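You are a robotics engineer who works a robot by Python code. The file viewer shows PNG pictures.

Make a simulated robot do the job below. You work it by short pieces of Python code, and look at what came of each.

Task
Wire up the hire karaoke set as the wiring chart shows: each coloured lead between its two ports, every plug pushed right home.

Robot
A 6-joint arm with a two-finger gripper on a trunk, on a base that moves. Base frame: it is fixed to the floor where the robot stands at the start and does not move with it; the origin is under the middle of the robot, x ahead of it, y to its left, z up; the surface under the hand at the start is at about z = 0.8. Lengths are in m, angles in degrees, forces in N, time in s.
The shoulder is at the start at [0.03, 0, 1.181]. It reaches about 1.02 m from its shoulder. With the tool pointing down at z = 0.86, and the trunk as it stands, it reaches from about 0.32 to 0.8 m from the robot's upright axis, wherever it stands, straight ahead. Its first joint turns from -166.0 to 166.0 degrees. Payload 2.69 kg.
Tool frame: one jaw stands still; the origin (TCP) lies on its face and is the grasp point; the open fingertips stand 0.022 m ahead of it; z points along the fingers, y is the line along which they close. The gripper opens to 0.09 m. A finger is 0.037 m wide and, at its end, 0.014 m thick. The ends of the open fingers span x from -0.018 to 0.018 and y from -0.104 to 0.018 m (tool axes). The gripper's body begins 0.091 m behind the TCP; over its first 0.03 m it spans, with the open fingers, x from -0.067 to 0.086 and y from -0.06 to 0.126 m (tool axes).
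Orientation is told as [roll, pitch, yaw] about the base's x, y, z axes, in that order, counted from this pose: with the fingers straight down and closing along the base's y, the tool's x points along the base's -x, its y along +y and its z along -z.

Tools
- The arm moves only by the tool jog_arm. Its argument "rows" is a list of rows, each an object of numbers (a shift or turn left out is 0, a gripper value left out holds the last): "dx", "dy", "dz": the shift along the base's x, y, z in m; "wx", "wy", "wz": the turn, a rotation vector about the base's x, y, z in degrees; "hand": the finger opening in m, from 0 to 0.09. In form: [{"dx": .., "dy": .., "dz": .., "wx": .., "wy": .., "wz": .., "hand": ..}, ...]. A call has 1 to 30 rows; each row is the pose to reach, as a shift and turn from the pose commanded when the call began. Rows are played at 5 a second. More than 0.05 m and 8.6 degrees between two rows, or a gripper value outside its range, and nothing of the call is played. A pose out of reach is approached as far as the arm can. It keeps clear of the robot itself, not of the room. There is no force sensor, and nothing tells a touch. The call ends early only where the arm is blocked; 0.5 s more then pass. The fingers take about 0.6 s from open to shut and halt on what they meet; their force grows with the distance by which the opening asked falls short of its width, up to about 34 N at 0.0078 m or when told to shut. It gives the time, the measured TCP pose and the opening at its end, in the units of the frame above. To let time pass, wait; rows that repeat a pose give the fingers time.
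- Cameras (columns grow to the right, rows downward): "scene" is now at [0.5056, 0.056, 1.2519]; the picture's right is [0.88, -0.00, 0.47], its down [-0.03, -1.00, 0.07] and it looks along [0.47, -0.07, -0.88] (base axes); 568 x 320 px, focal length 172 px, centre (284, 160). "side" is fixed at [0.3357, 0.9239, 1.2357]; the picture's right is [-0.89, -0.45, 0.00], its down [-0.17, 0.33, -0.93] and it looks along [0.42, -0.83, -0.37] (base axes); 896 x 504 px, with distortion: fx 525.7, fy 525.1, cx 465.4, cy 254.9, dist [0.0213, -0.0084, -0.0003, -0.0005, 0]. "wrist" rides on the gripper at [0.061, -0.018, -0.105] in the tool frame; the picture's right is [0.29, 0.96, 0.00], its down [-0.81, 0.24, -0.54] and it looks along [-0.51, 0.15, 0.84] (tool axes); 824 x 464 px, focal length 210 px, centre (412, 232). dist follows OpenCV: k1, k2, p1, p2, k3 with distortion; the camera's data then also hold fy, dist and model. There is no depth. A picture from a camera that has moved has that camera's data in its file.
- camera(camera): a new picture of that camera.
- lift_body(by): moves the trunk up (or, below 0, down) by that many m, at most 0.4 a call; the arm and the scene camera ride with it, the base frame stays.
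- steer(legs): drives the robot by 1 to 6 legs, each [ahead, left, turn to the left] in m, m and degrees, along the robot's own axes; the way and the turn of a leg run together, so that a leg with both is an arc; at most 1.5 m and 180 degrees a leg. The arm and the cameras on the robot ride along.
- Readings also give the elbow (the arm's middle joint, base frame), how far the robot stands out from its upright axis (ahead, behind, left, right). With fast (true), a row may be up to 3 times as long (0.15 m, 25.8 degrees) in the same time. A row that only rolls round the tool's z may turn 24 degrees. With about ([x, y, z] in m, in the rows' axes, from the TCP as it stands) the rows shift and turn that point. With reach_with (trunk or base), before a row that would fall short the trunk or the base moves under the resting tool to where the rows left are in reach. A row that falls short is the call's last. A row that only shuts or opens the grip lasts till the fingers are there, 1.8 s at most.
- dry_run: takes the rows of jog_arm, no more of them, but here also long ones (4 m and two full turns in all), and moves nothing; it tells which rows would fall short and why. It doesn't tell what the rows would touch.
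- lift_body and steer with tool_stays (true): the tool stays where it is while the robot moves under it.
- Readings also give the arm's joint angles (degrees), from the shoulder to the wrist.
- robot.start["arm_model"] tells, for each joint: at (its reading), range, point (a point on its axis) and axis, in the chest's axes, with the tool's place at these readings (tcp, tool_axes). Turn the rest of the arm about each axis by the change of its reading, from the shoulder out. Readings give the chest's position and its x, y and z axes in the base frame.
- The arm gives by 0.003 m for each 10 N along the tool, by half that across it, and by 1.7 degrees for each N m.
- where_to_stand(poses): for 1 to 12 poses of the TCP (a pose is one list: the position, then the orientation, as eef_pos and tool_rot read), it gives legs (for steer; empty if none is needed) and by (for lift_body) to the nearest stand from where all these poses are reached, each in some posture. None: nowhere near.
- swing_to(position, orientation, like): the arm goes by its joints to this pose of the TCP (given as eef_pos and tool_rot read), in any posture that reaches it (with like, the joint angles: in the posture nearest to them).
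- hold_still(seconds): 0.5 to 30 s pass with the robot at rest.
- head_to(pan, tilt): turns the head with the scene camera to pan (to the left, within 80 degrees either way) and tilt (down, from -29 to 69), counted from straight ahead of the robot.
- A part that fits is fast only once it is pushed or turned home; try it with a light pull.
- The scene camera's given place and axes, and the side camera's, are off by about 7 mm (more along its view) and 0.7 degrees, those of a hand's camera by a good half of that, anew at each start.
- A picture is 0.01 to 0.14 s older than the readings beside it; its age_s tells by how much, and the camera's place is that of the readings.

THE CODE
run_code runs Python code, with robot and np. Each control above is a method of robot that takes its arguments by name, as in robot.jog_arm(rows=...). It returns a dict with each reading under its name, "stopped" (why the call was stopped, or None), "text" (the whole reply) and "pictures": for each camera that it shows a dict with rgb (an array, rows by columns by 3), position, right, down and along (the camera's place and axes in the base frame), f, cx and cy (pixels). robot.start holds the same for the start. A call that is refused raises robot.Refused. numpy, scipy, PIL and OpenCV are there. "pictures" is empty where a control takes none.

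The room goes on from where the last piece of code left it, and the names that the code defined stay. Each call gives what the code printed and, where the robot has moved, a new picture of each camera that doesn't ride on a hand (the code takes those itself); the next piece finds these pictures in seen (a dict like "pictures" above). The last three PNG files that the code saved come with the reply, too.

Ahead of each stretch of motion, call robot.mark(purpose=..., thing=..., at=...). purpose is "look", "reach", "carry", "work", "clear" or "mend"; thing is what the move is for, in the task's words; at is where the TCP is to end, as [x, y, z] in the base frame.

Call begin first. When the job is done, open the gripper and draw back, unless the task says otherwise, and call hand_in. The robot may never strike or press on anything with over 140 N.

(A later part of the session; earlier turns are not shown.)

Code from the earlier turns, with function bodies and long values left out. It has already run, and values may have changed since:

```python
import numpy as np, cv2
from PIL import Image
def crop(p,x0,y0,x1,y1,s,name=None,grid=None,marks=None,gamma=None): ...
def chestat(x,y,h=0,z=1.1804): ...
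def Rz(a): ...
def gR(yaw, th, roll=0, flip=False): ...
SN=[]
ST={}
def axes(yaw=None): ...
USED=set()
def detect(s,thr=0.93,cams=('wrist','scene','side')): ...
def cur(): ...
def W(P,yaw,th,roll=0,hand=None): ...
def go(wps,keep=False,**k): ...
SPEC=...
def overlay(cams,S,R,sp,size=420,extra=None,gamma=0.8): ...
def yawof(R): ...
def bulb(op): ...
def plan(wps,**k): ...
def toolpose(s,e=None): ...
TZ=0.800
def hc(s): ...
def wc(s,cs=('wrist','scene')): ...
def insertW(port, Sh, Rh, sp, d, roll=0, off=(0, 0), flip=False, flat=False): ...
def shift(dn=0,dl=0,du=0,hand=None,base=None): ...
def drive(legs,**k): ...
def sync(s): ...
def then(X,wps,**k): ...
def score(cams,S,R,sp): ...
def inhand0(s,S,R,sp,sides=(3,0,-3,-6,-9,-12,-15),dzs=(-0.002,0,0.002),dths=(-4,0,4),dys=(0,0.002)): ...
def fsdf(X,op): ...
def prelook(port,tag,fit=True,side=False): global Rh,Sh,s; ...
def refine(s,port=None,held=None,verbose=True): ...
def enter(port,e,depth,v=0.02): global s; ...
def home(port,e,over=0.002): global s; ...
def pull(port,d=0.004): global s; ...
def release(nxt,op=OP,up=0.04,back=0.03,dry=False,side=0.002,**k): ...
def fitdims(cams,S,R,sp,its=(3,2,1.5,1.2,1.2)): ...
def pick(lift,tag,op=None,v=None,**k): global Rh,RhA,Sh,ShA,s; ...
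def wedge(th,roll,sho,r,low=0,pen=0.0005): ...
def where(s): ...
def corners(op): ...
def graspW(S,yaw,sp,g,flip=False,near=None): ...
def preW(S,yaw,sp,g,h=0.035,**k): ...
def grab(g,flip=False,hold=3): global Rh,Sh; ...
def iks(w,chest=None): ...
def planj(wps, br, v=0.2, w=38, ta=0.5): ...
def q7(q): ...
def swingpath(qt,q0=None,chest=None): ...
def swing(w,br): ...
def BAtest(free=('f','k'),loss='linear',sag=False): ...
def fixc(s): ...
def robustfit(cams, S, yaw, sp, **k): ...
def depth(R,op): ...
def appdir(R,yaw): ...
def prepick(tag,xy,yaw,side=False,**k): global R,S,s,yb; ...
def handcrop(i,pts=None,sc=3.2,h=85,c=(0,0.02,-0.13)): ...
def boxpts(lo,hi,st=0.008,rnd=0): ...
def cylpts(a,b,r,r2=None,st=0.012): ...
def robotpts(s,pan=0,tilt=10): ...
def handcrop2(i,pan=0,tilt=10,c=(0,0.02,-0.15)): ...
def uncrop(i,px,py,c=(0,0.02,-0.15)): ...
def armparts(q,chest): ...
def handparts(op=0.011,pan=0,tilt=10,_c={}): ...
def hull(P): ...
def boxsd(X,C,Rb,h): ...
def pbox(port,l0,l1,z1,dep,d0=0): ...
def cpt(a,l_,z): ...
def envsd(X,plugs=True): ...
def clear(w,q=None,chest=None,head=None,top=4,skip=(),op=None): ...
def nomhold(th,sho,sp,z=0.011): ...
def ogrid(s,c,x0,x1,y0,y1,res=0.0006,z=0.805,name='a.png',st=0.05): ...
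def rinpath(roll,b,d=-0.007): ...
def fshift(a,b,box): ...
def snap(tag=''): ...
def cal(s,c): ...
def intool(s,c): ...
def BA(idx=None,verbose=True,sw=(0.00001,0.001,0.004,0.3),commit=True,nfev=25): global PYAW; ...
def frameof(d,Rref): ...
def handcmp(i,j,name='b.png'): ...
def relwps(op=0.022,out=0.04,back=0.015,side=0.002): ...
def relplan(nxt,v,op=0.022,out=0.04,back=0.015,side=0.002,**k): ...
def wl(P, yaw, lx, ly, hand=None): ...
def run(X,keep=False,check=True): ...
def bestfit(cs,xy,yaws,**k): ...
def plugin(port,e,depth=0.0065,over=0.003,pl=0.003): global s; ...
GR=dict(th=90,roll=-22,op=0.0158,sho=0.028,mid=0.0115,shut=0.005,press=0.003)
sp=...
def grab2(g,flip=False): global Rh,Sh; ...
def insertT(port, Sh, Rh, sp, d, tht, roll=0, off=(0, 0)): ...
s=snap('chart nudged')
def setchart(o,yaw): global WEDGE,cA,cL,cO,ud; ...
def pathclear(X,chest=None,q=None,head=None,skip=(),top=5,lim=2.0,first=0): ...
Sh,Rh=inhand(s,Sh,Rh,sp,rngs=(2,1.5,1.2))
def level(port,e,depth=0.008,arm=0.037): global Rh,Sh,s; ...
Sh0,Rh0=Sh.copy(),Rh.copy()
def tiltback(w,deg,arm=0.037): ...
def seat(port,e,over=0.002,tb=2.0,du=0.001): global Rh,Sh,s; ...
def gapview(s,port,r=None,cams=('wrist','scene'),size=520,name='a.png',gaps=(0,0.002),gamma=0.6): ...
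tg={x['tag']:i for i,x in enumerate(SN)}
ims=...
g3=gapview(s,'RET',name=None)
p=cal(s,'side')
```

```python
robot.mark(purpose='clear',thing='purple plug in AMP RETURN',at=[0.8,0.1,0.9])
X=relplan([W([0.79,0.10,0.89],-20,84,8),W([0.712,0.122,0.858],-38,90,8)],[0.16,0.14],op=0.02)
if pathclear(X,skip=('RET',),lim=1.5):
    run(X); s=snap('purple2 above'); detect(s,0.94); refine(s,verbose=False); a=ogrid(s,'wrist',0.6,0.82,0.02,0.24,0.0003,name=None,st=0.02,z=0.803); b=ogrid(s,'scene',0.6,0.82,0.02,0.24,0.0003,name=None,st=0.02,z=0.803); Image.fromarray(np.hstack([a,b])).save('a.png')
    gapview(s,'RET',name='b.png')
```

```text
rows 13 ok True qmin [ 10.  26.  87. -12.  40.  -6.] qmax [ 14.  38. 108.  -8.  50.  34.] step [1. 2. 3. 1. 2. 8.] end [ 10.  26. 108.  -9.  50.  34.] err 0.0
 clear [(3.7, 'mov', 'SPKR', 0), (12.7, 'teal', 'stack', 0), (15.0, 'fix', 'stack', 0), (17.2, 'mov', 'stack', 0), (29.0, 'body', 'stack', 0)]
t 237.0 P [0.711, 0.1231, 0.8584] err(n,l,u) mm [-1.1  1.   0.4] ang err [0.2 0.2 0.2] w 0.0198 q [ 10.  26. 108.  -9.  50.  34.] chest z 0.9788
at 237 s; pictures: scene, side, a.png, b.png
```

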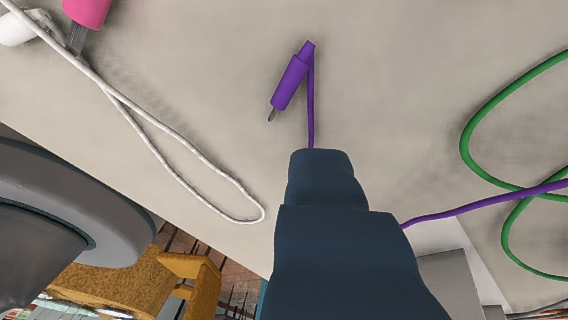

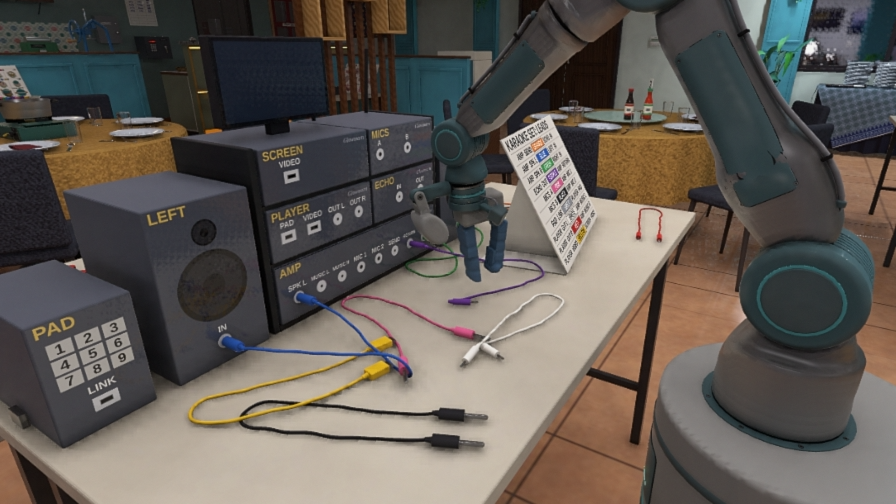

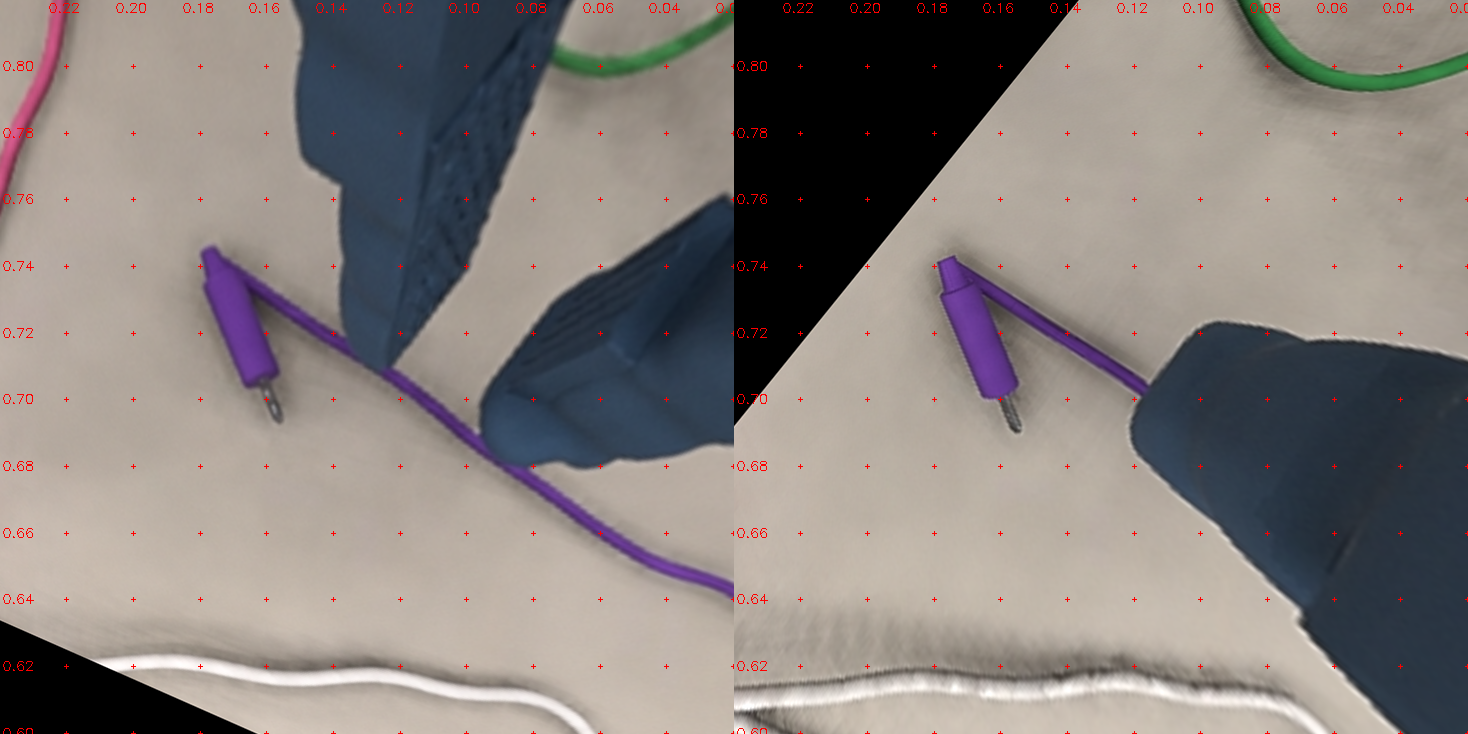

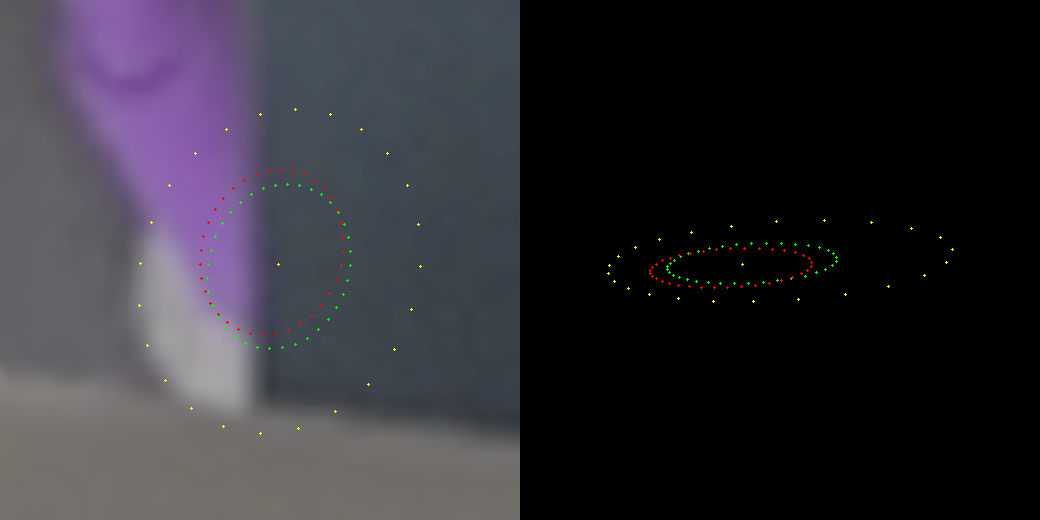

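```python
robot.mark(purpose='mend',thing='second purple plug: unfold it by drawing its cable',at=[0.655,0.099,0.823])
sync(s); z0=0.8232
X=plan([W([0.709,0.124,z0],-38,90,8)],v=0.06,ta=0.3); X=then(X,[W([0.655,0.099,z0],-42,90,8)],v=0.06,ta=0.3); X=then(X,[W([0.657,0.104,0.865],-30,90,6)],v=0.1,ta=0.3)
if pathclear(X,skip=('table',)):
    run(X); s=snap('purple2 dragged'); a=ogrid(s,'wrist',0.6,0.82,0.02,0.24,0.0003,name=None,st=0.02,z=0.803); b=ogrid(s,'scene',0.6,0.82,0.02,0.24,0.0003,name=None,st=0.02,z=0.803); Image.fromarray(np.hstack([a,b])).save('a.png')
```

```text
rows 16 ok True qmin [ 10.  20. 107. -11.  42.  21.] qmax [ 14.  29. 117.  -8.  50.  36.] step [1. 2. 2. 1. 1. 5.] end [ 14.  20. 117.  -8.  45.  21.] err 0.0
 clear [(83.4, 'body', 'board', 12), (92.9, 'mov', 'board', 14), (96.5, 'mov', 'plate', 11), (99.8, 'teal', 'board', 11), (104.0, 'j5', 'board', 11)]
t 241.4 P [0.6577, 0.1045, 0.8649] err(n,l,u) mm [ 0.6  0.6 -0.1] ang err [-0.1 -0.1 -0.3] w 0.0198 q [ 14.  19. 118.  -8.  45.  21.] chest z 0.9788
at 241 s; pictures: scene, side, a.png
```

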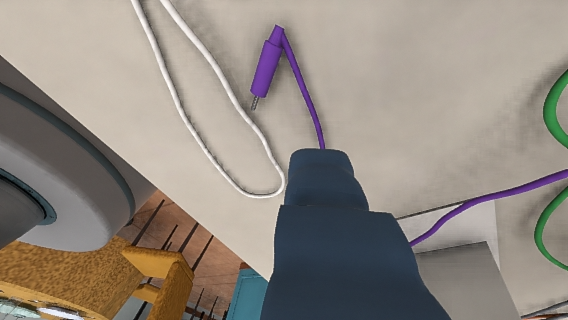

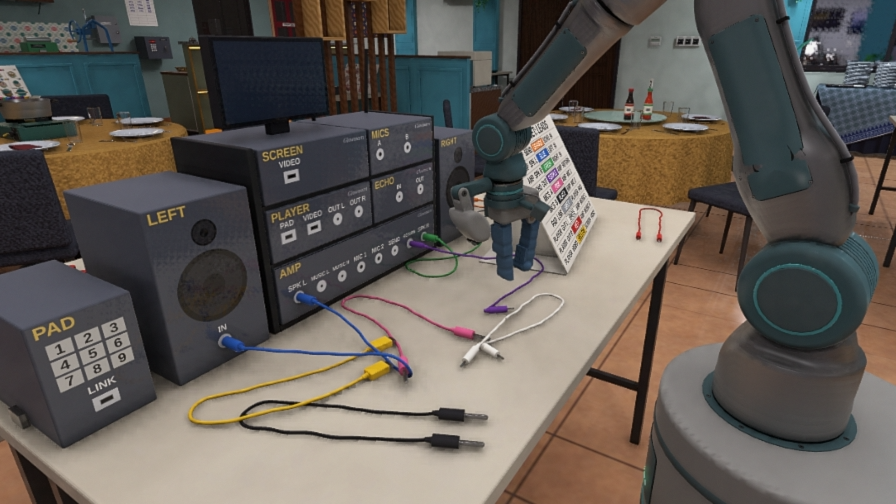

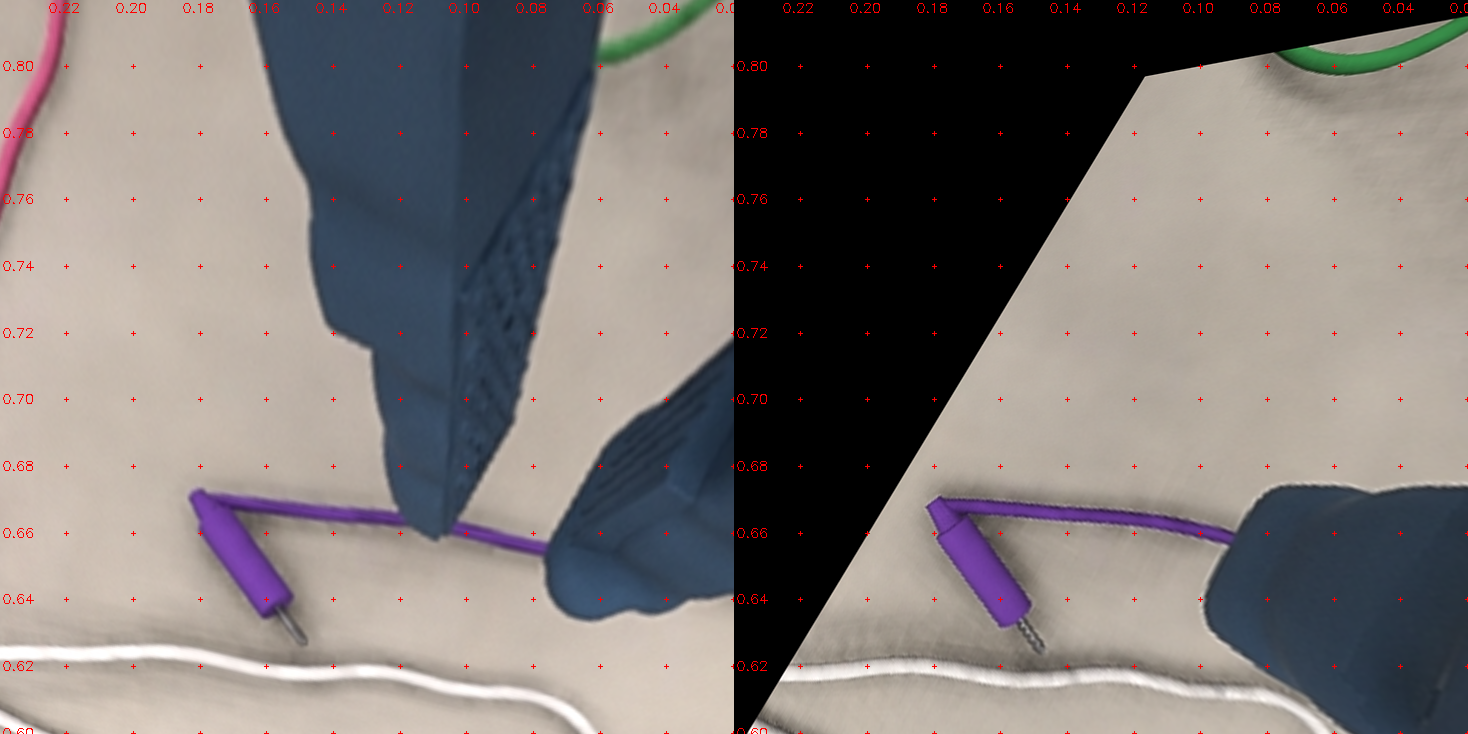

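```python
S,R=bestfit(wc(s),(0.637,0.156),(-140,-146)); yb=yawof(R)
GF=dict(GR,sho=0.001,op=0.0155); pw=preW(S,yb,sp,dict(GF,op=0.024),0.034,near=-120)
X=plan([W([0.634,0.098,0.85],-78,90,2),W([0.629,0.098,0.8228],-88,90,0),W([0.592,0.098,0.8228],-92,90,0),W([0.60,0.115,0.86],-108,90,-6),pw],v=[0.1,0.07,0.08,0.1,0.1],ta=0.3,w=42)
if pathclear(X,skip=('table',)):
    robot.mark(purpose='mend',thing='white cable: brush it off the purple plug',at=[float(v) for v in pw[:3]])
    run(X); prepick('purple2 pre',S[:2],yb,zs=0.001,ps=1.5); ogrid(s,'wrist',0.55,0.77,0.04,0.26,0.0003,name='b.png',st=0.02,z=0.803)
```

```text
plug [0.6373 0.1561 0.8066] yaw -143.5 pitch -1.6 [20.8, 20.8]
rows 18 ok False qmin [ -0.   9. 117. -43.  23.  21.] qmax [ 20.  20. 137.   1.  45. 181.] step [ 4.  3.  3. 13.  4. 24.] end [ -0.  10. 136. -43.  26. 181.] err 0.0
 clear [(84.3, 'body', 'board', 0), (88.2, 'teal', 'board', 4), (92.7, 'head', 'board', 11), (93.4, 'mov', 'board', 0), (100.2, 'j5', 'board', 4)]
at 241 s; pictures: none, as the robot has not moved
```

```python
A,G,R_=graspW(S,yb,sp,GF,near=-120); Sr,Rr=nomhold(78,0.028,sp); wE=insertW('EOUT',Sr,Rr,sp,-0.01,15); wH=insertW('EOUT',Sr,Rr,sp,0.0134,15)
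for b in [(0.197,0.245,0.935),(0.1,0.245,0.98),(0.197,0.4,0.98),(0.15,0.36,0.98),(0.12,0.34,0.98),(0.12,0.4,0.98),(0.2,0.5,0.98)]:
    ch=chestat(b[0],b[1],0,b[2]); print(b,[[q.round(0).tolist() for q in iks(w,ch) if q[4]>0] for w in(A,pw,wH)],[clear(w,q,ch,top=1) for w in (wE,) for q in iks(w,ch) if q[4]>0])
```

```text
(0.197, 0.245, 0.935) [[], [[1.0, 5.0, 134.0, -34.0, 32.0, 170.0]], [[15.0, 33.0, 72.0, -14.0, 60.0, -6.0]]] [[(26.3, 'teal', 'stack')]]
(0.1, 0.245, 0.98) [[], [], [[13.0, 52.0, 45.0, -14.0, 69.0, -6.0]]] [[(26.3, 'teal', 'stack')]]
(0.197, 0.4, 0.98) [[[26.0, 20.0, 130.0, -44.0, 15.0, 159.0]], [[25.0, 15.0, 130.0, -35.0, 19.0, 150.0]], [[28.0, 44.0, 60.0, -10.0, 59.0, -20.0]]] [[(26.3, 'teal', 'stack')]]
(0.15, 0.36, 0.98) [[[18.0, 23.0, 125.0, -42.0, 19.0, 164.0]], [[17.0, 18.0, 125.0, -35.0, 23.0, 158.0]], [[23.0, 50.0, 50.0, -11.0, 64.0, -16.0]]] [[(26.3, 'teal', 'stack')]]
(0.12, 0.34, 0.98) [[[14.0, 25.0, 120.0, -40.0, 22.0, 165.0]], [[13.0, 20.0, 121.0, -34.0, 25.0, 160.0]], [[21.0, 55.0, 40.0, -12.0, 70.0, -14.0]]] [[(26.3, 'teal', 'stack')]]
(0.12, 0.4, 0.98) [[[21.0, 27.0, 117.0, -35.0, 20.0, 153.0]], [[21.0, 22.0, 118.0, -30.0, 24.0, 149.0]], [[25.0, 65.0, 20.0, -10.0, 79.0, -21.0]]] [[(26.3, 'teal', 'stack')]]
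(0.2, 0.5, 0.98) [[[37.0, 25.0, 121.0, -25.0, 14.0, 130.0]], [[37.0, 20.0, 122.0, -20.0, 18.0, 125.0]], [[35.0, 56.0, 38.0, -7.0, 68.0, -29.0]]] [[(26.3, 'teal', 'stack')]]
at 241 s; pictures: none, as the robot has not moved
```

```python
robot.mark(purpose='reach',thing='second purple plug',at=[float(v) for v in pw[:3]])
drive([[-0.025,0.15,0]],tool_stays=True)
X=plan([W([0.634,0.098,0.85],-78,90,2),W([0.629,0.098,0.8228],-88,90,0),W([0.592,0.098,0.8228],-92,90,0),W([0.60,0.115,0.86],-108,90,-6),pw],v=[0.1,0.07,0.08,0.1,0.1],ta=0.3,w=42)
print(iks(A))
if pathclear(X,skip=('table',)):
    robot.mark(purpose='mend',thing='white cable: brush it off the purple plug',at=[float(v) for v in pw[:3]])
    run(X); prepick('purple2 pre',S[:2],yb,zs=0.001,ps=1.5); ogrid(s,'wrist',0.55,0.77,0.04,0.26,0.0003,name='b.png',st=0.02,z=0.803)
```

```text
t 244.9 P [0.6576, 0.1069, 0.8641] rot [-5.7, -0.1, -30.1] w 0.0198 q [29.4, 28.1, 0.0, 102.7, -7.5, 49.1, 5.1] base [0.1711, 0.3958, -0.8] chest z 0.9792 stopped None
[array([ 23.1344,  21.849 , 126.1857, 138.9372, -16.5178, -22.1518]), array([ 23.1246,  21.8466, 126.2154, -41.1341,  16.4955, 157.9321])]
rows 18 ok True qmin [ 22.  16. 102. -33.  20.   5.] qmax [ 37.  30. 127.   3.  50. 151.] step [ 4.  3.  3. 15.  5. 24.] end [ 22.  16. 127. -33.  20. 151.] err 0.0
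 clear [(86.5, 'body', 'board', 0), (88.7, 'teal', 'board', 7), (92.7, 'head', 'board', 11), (95.7, 'mov', 'board', 0), (106.1, 'j5', 'board', 4)]
t 248.9 P [0.6309, 0.1674, 0.8597] err(n,l,u) mm [ 1.  -0.1  0.4] ang err [-0.  -0.2  0.2] w 0.0237 q [ 22.  16. 127. -33.  21. 150.] chest z 0.9792
 plug [0.6378 0.1574 0.8067] yaw -144.0 pitch -0.3 scores [21.1, 21.1, 21.1, 21.0, 21.0]
at 249 s; pictures: scene, side, a.png, b.png
```

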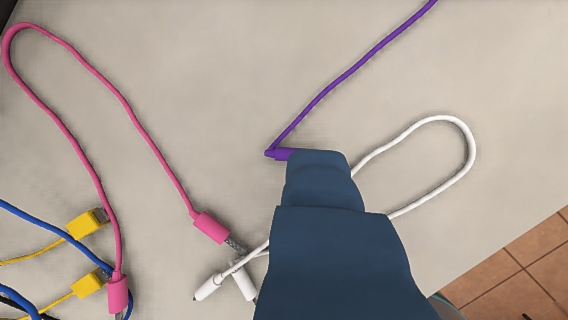

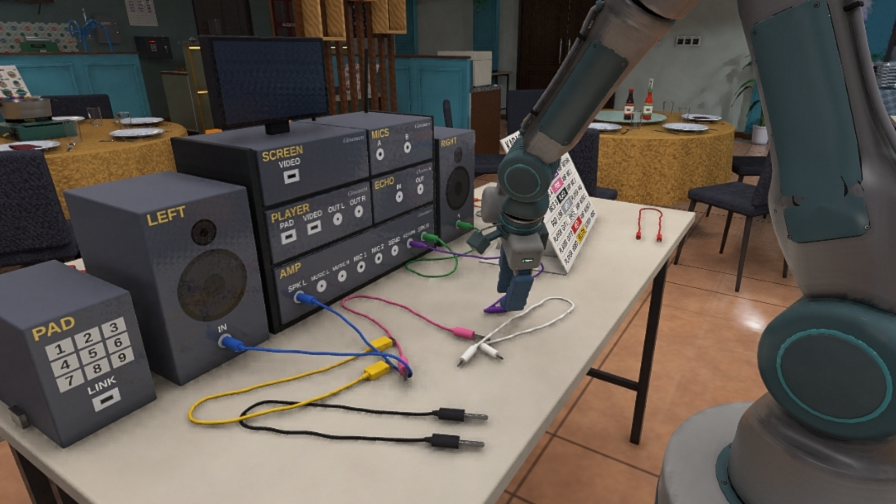

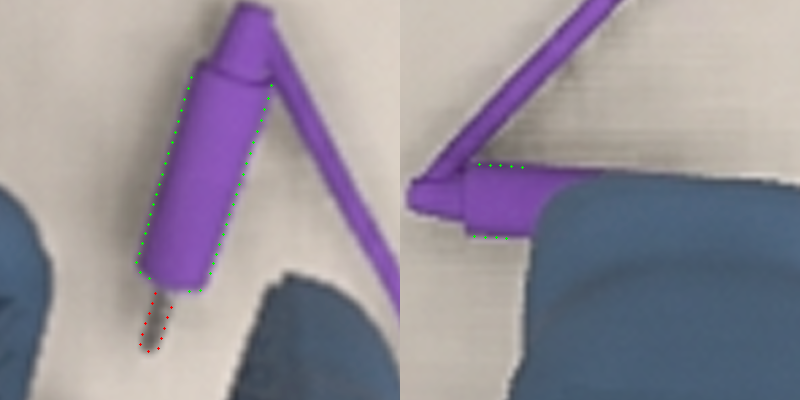

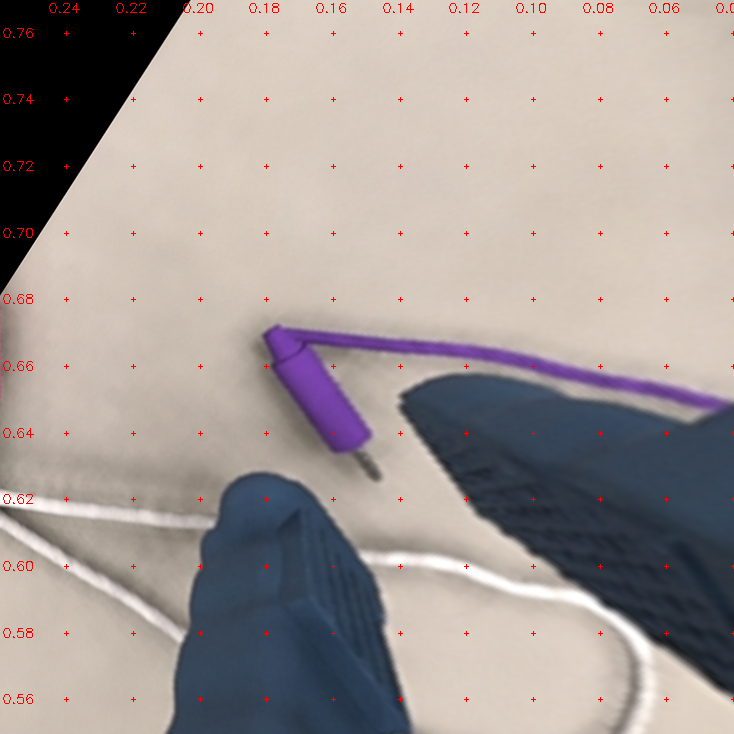

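```python
robot.mark(purpose='reach',thing='second purple plug',at=[0.64,0.158,0.821])
r=grab2(dict(GR,sho=0.002,op=0.0155)); print(Sh)
if r['width']>0.006:
    c=cur()[0]; robot.mark(purpose='mend',thing='second purple plug: turn it clear of its cable',at=[0.73,0.18,0.85])
    X=plan([W(c[:3]+[0.002,0.004,0.03],c[3],90,-18),wl([0.665,0.15,0.9],-115,3,6),wl([0.70,0.14,0.91],-50,6,-6),W([0.725,0.17,0.88],8,90,-20),W([0.73,0.18,0.848],15,90,-22)],v=[0.1,0.15,0.15,0.15,0.1],w=46)
    if pathclear(X,skip=('table',)):
        run(X); s=snap('purple2 turned'); Sh,Rh=inhand0(s,Sh,Rh,sp,sides=(4,0,-4),dzs=(-0.003,-0.001,0.001)); Image.fromarray(overlay(hc(s),Sh,Rh,sp,500)).save('a.png')
Image.fromarray(robot.camera(camera='wrist')['pictures']['wrist']['rgb']).resize((1236,696),Image.LANCZOS).save('w.png')
```

```text
t 256.1 P [0.6409, 0.1588, 0.822] err(n,l,u) mm [-0.1  2.1  4.6] ang err [-0.2  0.3 -0.2] w 0.0047 q [ 23.  22. 127. -43.  16. 161.] chest z 0.9785
[-0.0033 -0.0056  0.014 ]
at 256 s; pictures: scene, side, w.png
```

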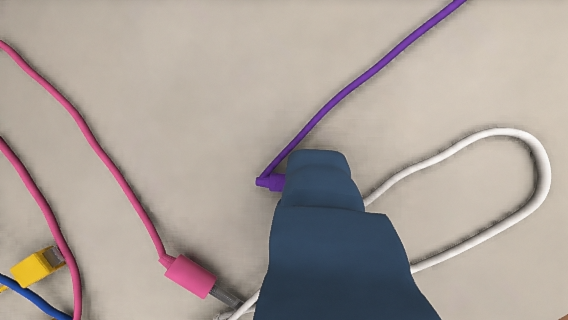

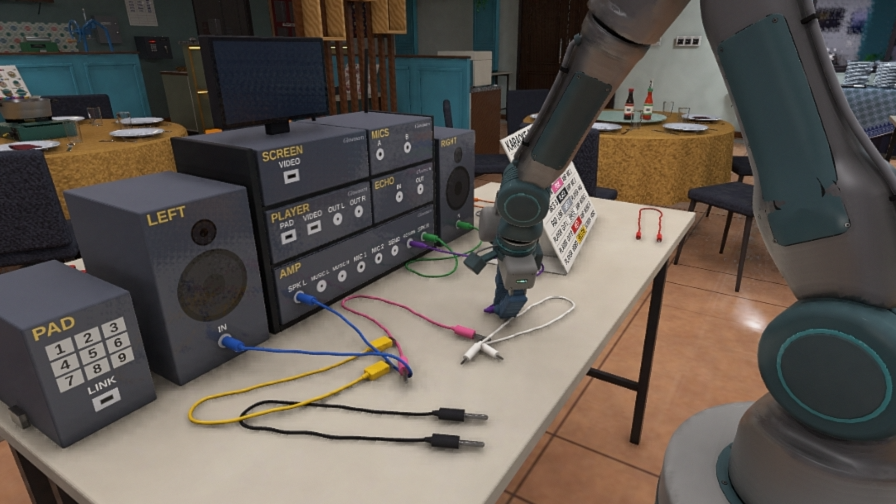

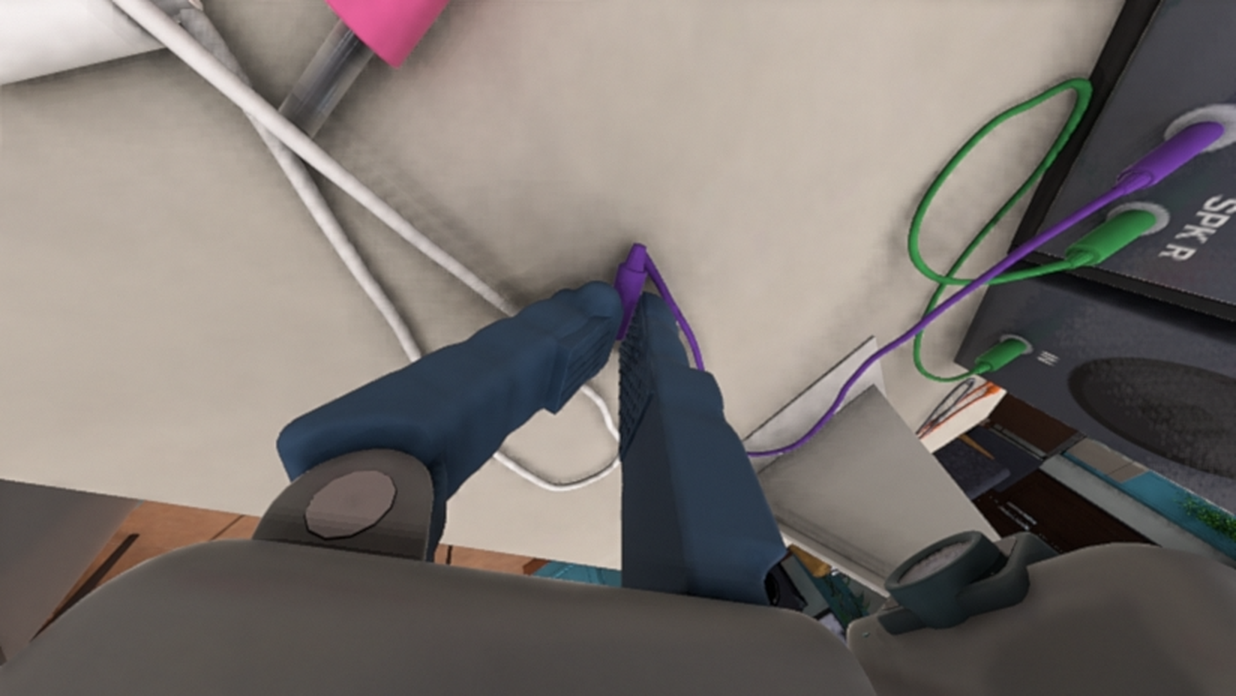

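```python
s=snap('purple2 closed'); a,b=inhand0(s,Sh,Rh,sp,sides=(4,0,-4,-8),dzs=(-0.002,0,0.002)); Image.fromarray(overlay(hc(s),a,b,sp,600)).save('a.png'); print(s['r']['width'],bulb(s['r']['width']),bulb(0.0078)); where(s)
```

```text
scores [11.8, 11.2, 10.8]
 fit n [(53, 11), (18, 0)] med res 0.17 sig [0.29 0.34 0.54] [0.  1.2 0.7]
 in hand S [-2.3 -5.7  9.8] theta 97.1 side -0.8 tip [-15.6  -5.8   8.1]
0.0047 [-0.0163  0.0012] [-0.0191  0.0019]
 tool [0.6405 0.1582 0.8218] cmd [0.6408 0.1567 0.8174] par [-144.1   90.2  -22.3] w 0.0047
at 256 s; pictures: a.png
```

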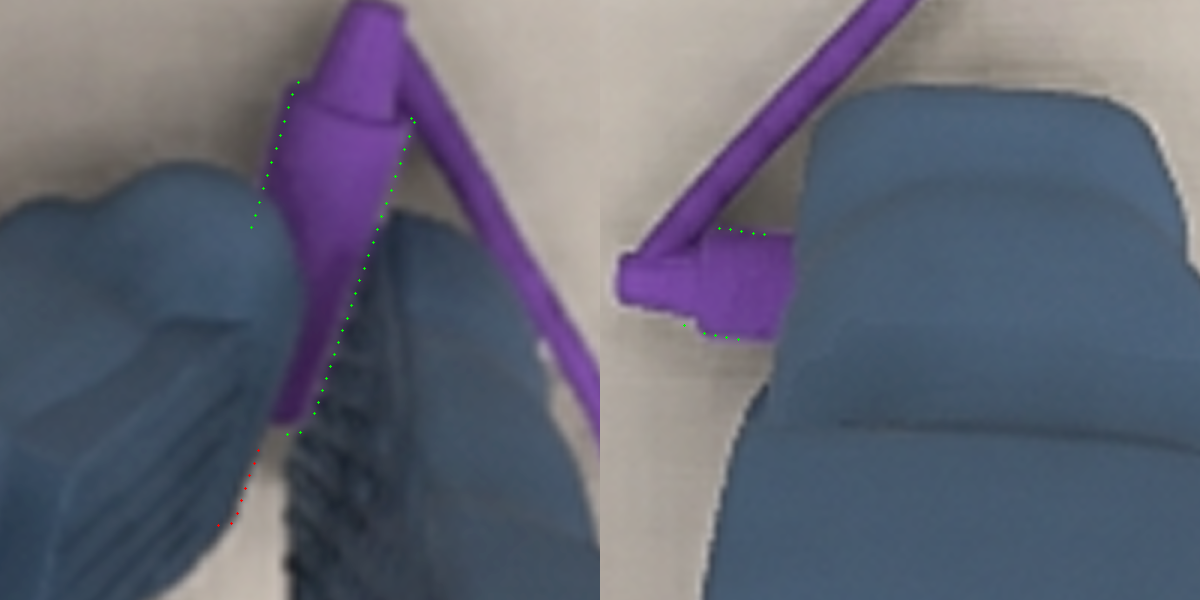

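```python
c=cur()[0]; robot.mark(purpose='mend',thing='second purple plug: turn it clear of its cable',at=[0.73,0.18,0.85])
r=go([W(c[:3]+[0.002,0.004,0.035],c[3],90,-20)],v=0.07,ta=0.3)
if r['width']>0.003:
    X=plan([wl([0.665,0.15,0.9],-115,3,6),wl([0.70,0.14,0.91],-50,6,-6),W([0.725,0.17,0.88],8,90,-20),W([0.73,0.18,0.848],15,90,-22)],v=[0.15,0.15,0.15,0.1],w=44)
    if pathclear(X,skip=('table',)):
        run(X); s=snap('purple2 turned'); Sh,Rh=inhand0(s,Sh,Rh,sp,sides=(4,0,-4),dzs=(-0.002,0,0.002)); Image.fromarray(overlay(hc(s),Sh,Rh,sp,500)).save('a.png')
Image.fromarray(robot.camera(camera='wrist')['pictures']['wrist']['rgb']).resize((1236,696),Image.LANCZOS).save('w.png')
```

```text
t 257.2 P [0.6418, 0.1606, 0.8544] err(n,l,u) mm [-1.  -0.2  2. ] ang err [-0.  0. -0.] w 0.0051 q [ 23.  18. 124. -27.  22. 145.] chest z 0.978
rows 23 ok True qmin [ 23.  18.  83. -27.  22. -51.] qmax [ 29.  42. 124.  17.  71. 145.] step [ 1.  2.  5.  7.  8. 13.] end [ 28.  42.  83.  17.  71. -51.] err 0.0
 clear [(64.0, 'j5', 'board', 20), (94.8, 'body', 'board', 16), (94.8, 'body', 'RET', 22), (99.7, 'j5', 'stack', 22), (102.3, 'mov', 'RET', 22)]
t 262.3 P [0.7303, 0.1801, 0.8463] err(n,l,u) mm [ 0.3  0.1 -1.7] ang err [-0.2  0.2 -0.2] w 0.0051 q [ 28.  42.  84.  17.  71. -52.] chest z 0.9783
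 scores [17.2, 16.4, 16.0]
 fit n [(54, 10), (19, 0)] med res 0.27 sig [0.16 0.33 0.52] [0.  1.1 0.7]
 in hand S [-3.1 -5.5 13.9] theta 91.1 side 0.1 tip [-16.5  -5.5  13.6]
at 262 s; pictures: scene, side, a.png, w.png
```

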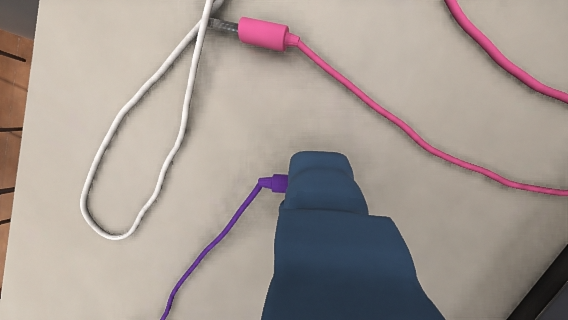

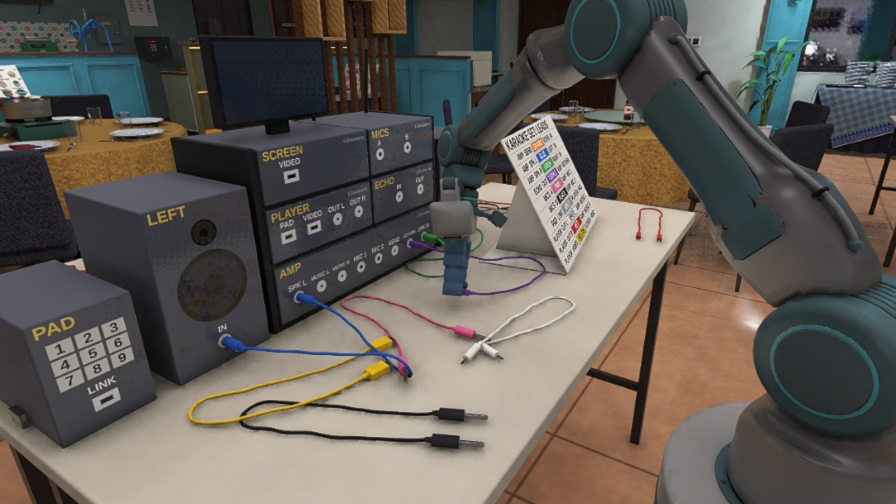

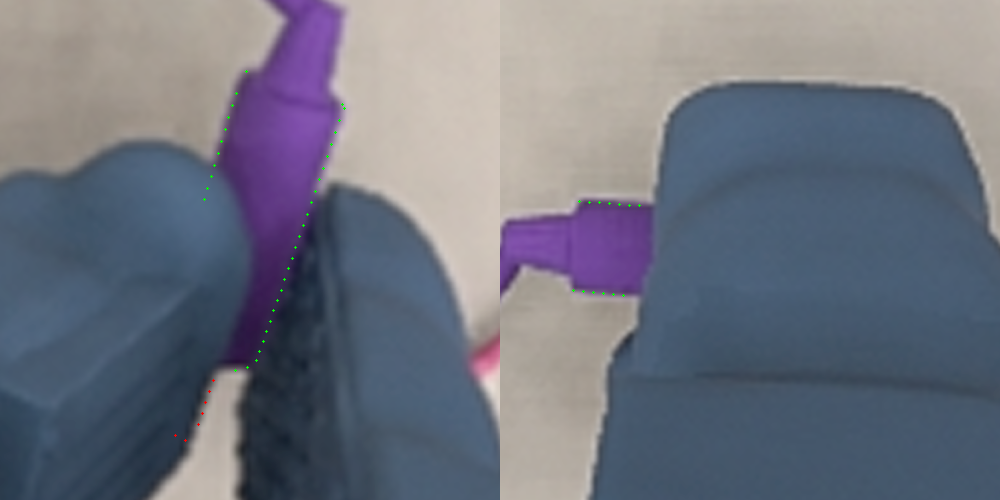

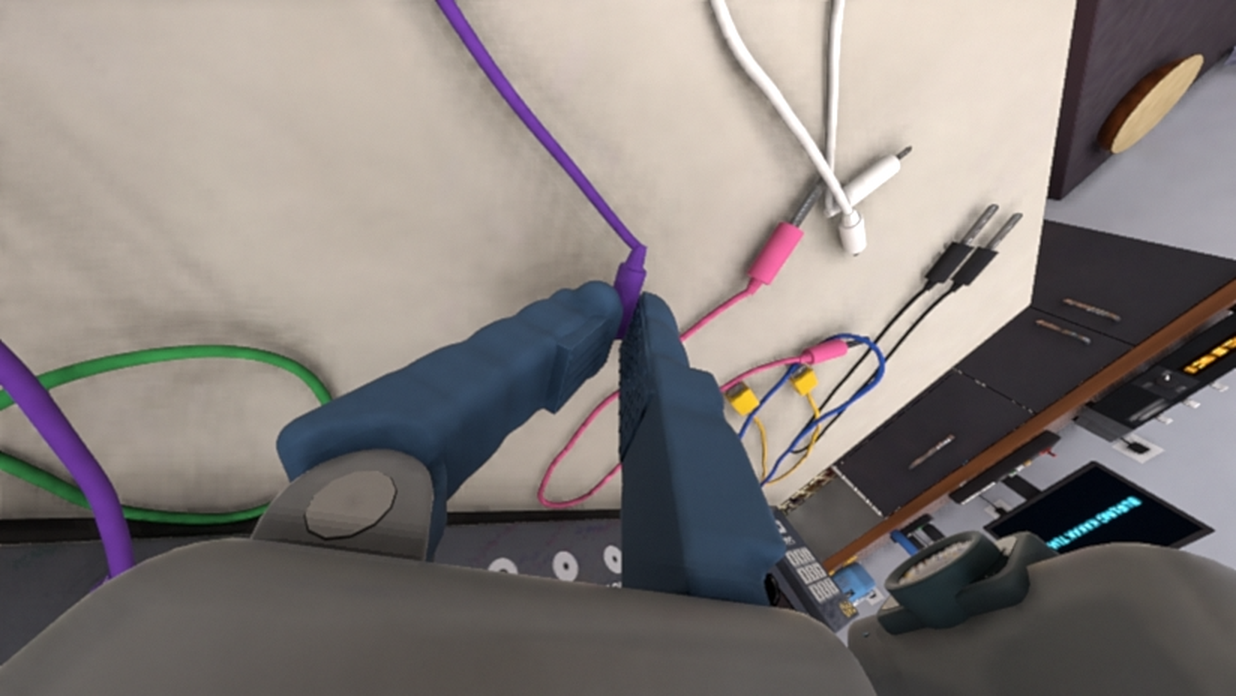

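```python
sync(s); P_,R_=toolpose(s); yb=15; S=P_+R_@Sh; S[2]=TZ+0.0056
GR=dict(th=90,roll=-22,op=0.0155,sho=0.027,mid=0.0112,shut=0.005,press=0.003)
A,G,_=graspW(S,yb,sp,dict(GR,gap=0.0018)); D=W([P_[0],P_[1],0.8212],15,90,-22)
X=plan([D],v=0.06,ta=0.3); o1=X[-1].copy(); o1[6]=0.0155; o1[2]+=0.0012; o2=o1.copy(); o2[2]=A[2]+0.0003; o2[:3]+=axes(yb)[1]*0.0008
A[2]+=0.0005; X=then(np.vstack([X,o1,o2,o2]),[A],v=0.05,ta=0.3)
robot.mark(purpose='mend',thing='second purple plug: grip anew',at=[float(v) for v in A[:3]])
run(X,keep=True); s=snap('purple2 regrip'); cs=wc(s); S,R=bestfit(cs,S[:2],(5,15,25),ds=(0,-0.005,-0.01,0.004)); Image.fromarray(overlay(cs,S,R,sp,500)).save('a.png'); P_,R_=toolpose(s); print(R_.T@(S-P_)); where(s)
```

```text
t 264.7 P [0.7062, 0.1746, 0.8241] err(n,l,u) mm [-0.3  0.7 -0.3] ang err [-0.3  0.3 -0.3] w 0.0148 q [ 30.  41.  89.  17.  67. -54.] chest z 0.9783
 plug [0.7332 0.1812 0.8065] yaw 13.1 pitch -1.0 [20.4, 20.4, 20.0, 19.9, 19.3]
[-0.0279 -0.0065  0.0162]
 tool [0.7063 0.174  0.8241] cmd [0.7064 0.1738 0.8244] par [ 14.7  90.2 -22.3] w 0.0148
at 265 s; pictures: scene, side, a.png
```

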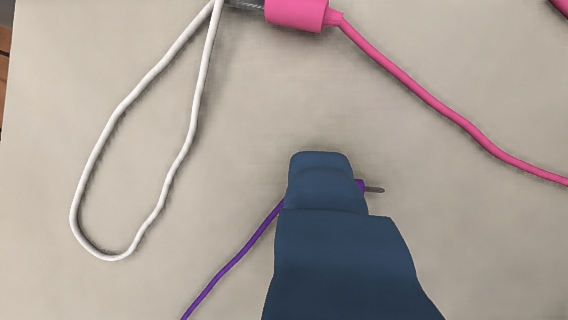

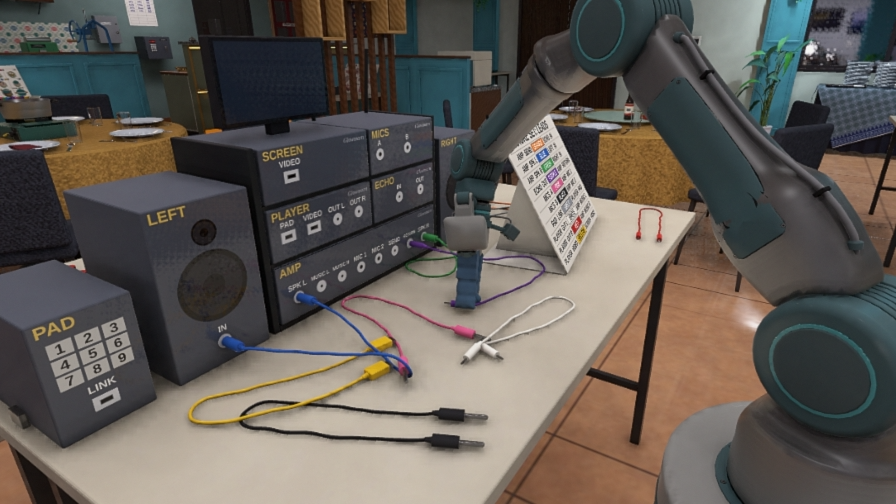

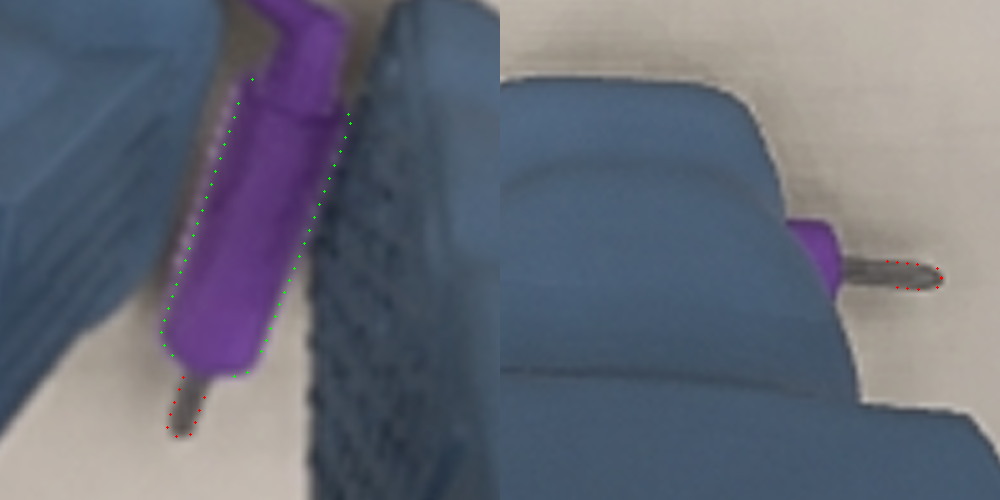

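```python
def closehere(g,S,yb):
    global Sh,Rh
    sync(s); c=cur()[0]; P_,R_=toolpose(s); q=R_.T@(S-P_); a=axes(c[3])[0]; gg=dict(g,sho=float((S-P_)@axes(yb)[0]))
    A,G,R_=graspW(S,yb,sp,gg,near=ST['yaw']); rows=[c*0.5+G*0.5]; rows[0][6]=c[6]
    for h in (g['mid'],g['mid'],g['shut'],g['shut'],0.0015,0.0015):
        q=G.copy(); q[6]=h; rows.append(q)
    r=run(np.array(rows),keep=True); Sh=R_.T@(S-np.array(r['eef_pos'])); Sh[1]=-sp.get('r',sp.get('w')); Rh=R_.T@Rz(yb); return r
robot.mark(purpose='reach',thing='second purple plug',at=[0.706,0.174,0.821])
r=closehere(GR,S,14); print(Sh)
if r['width']>0.004:
    c=cur()[0]; robot.mark(purpose='carry',thing='purple plug to ECHO OUT',at=[0.85,0.02,0.96])
    X=plan([W(c[:3]+[0.004,-0.004,0.03],c[3],89,-18),W([0.765,0.12,0.93],2,83,6)],v=[0.09,0.16],w=40)
    if pathclear(X,skip=('table',)):
        run(X); s=snap('purple2 lifted'); Sh,Rh=inhand0(s,Sh,Rh,sp,dzs=(-0.003,-0.001,0.001)); Image.fromarray(overlay(hc(s),Sh,Rh,sp,500)).save('a.png')
        wi=insertT('EOUT',Sh,Rh,sp,-0.005,78,14); X=plan([shift(-0.016,0.008,0.0,base=wi),wi],v=[0.15,0.04]); ok=pathclear(X)
```

```text
t 271.5 P [0.7068, 0.1765, 0.8205] err(n,l,u) mm [1.1 0.  3.1] ang err [0.2 0.  0.1] w 0.0082 q [ 30.  41.  90.  17.  66. -54.] chest z 0.9786
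[-0.0268 -0.0056  0.0123]
rows 8 ok True qmin [ 25.  31.  88.  -3.  53. -54.] qmax [ 30.  41.  90.  17.  66. -26.] step [1. 3. 1. 5. 3. 7.] end [ 25.  31.  88.  -3.  53. -26.] err 0.0
 clear [(61.6, 'j5', 'board', 0), (95.2, 'mov', 'RET', 6), (96.7, 'body', 'board', 7), (99.9, 'body', 'RET', 0), (102.2, 'fix', 'RET', 7)]
t 273.6 P [0.7666, 0.1185, 0.9293] err(n,l,u) mm [ 1.7 -1.3 -0.7] ang err [ 0.2 -0.1  0.4] w 0.0082 q [ 25.  30.  88.  -3.  52. -26.] chest z 0.9785
 scores [7.2, 7.2, 7.0]
 fit n [(42, 13), (0, 18)] med res 0.13 sig [0.23 0.1  0.2 ] [0.  1.  0.6]
 in hand S [-28.5  -5.3  12.9] theta 88.0 side -0.2 tip [-41.9  -5.3  13.3]
rows 9 ok True qmin [ 25.  30.  60. -10.  52. -26.] qmax [ 27.  44.  88.  -3.  59. -20.] step [1. 3. 5. 2. 1. 2.] end [ 27.  44.  60.  -9.  59. -20.] err 0.0
 clear [(23.6, 'teal', 'stack', 8), (27.3, 'fix', 'stack', 8), (30.3, 'mov', 'stack', 8), (39.2, 'body', 'stack', 8), (39.2, 'head', 'stack', 8)]
at 274 s; pictures: scene, side, a.png
```

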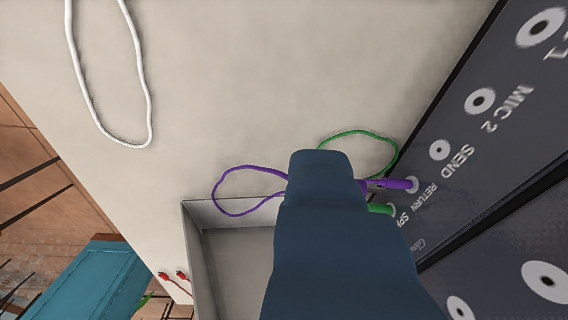

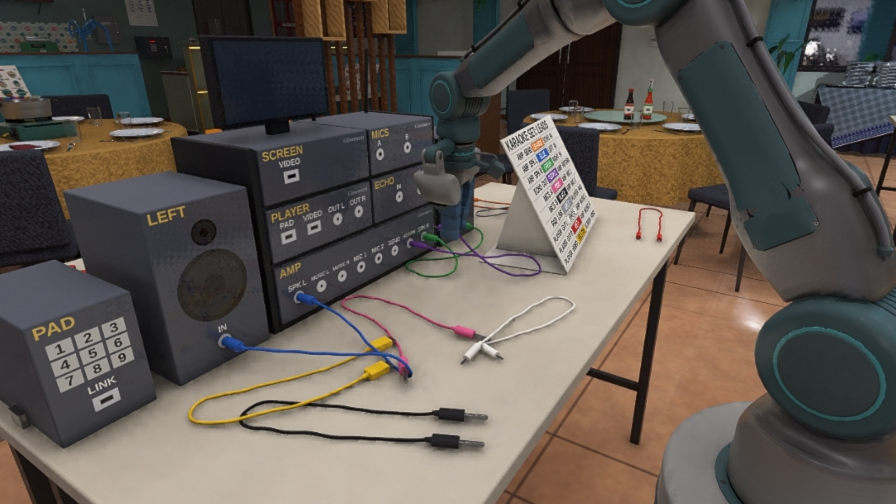

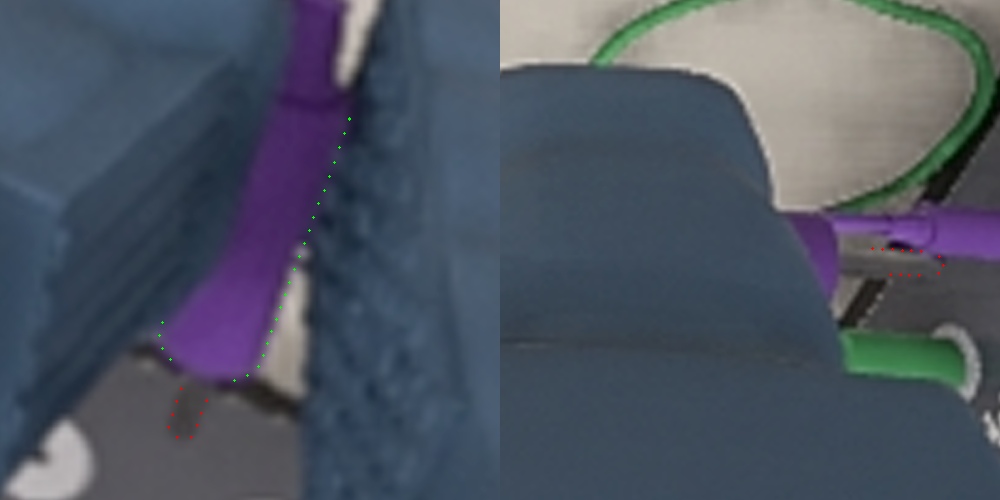

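```python
Sh=np.array([-0.028,-0.0054,0.0123]); Rh=gR(0,89.5,0).T
wi=insertT('EOUT',Sh,Rh,sp,-0.005,78,14); X=plan([shift(-0.016,0.008,0.0,base=wi),wi],v=[0.15,0.04])
if pathclear(X):
    run(X); e=prelook('EOUT','EOUT pre')
```

```text
rows 9 ok True qmin [ 25.  30.  60. -10.  52. -26.] qmax [ 27.  44.  88.  -3.  59. -20.] step [1. 3. 5. 2. 1. 2.] end [ 27.  44.  60.  -9.  59. -20.] err 0.0
 clear [(23.0, 'teal', 'stack', 8), (26.6, 'fix', 'stack', 8), (29.8, 'mov', 'stack', 8), (38.3, 'head', 'stack', 8), (38.6, 'body', 'stack', 8)]
t 276.1 P [0.8524, 0.0159, 0.9583] err(n,l,u) mm [-0.5  0.3  0.2] ang err [0.1 0.1 0. ] w 0.0082 q [ 27.  44.  61.  -9.  59. -20.] chest z 0.9785
 rings wMUSL:40/0.11 wMUSR:40/0.09 wMIC1:40/0.09 wMIC2:40/0.09 wSEND:40/0.10 wOUTR:19/0.14 wEOUT:11/0.08 sEIN:32/0.14 sEOUT:29/0.06 e [ 0.6  0.6 -0.6] [0.   0.03 0.01] dport [-0.11 -0.19  0.09]
 tip rel. port (in,left,up) mm [-5.16  2.19 -0.74] axis yaw,pitch,roll [  3.   11.1 -13.8]
 fit n [(38, 13), (0, 17)] med res 0.18 sig [0.13 0.07 0.2 ] [0.  0.8 0.4]
 in hand S [-27.8  -5.3  11.9] theta 88.1 side -0.3 tip [-41.2  -5.3  12.4]
 tip rel. port (in,left,up) mm [-5.36  2.24 -0.75] axis yaw,pitch,roll [  2.4   9.8 -13.8]
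at 276 s; pictures: scene, side, a.png
```

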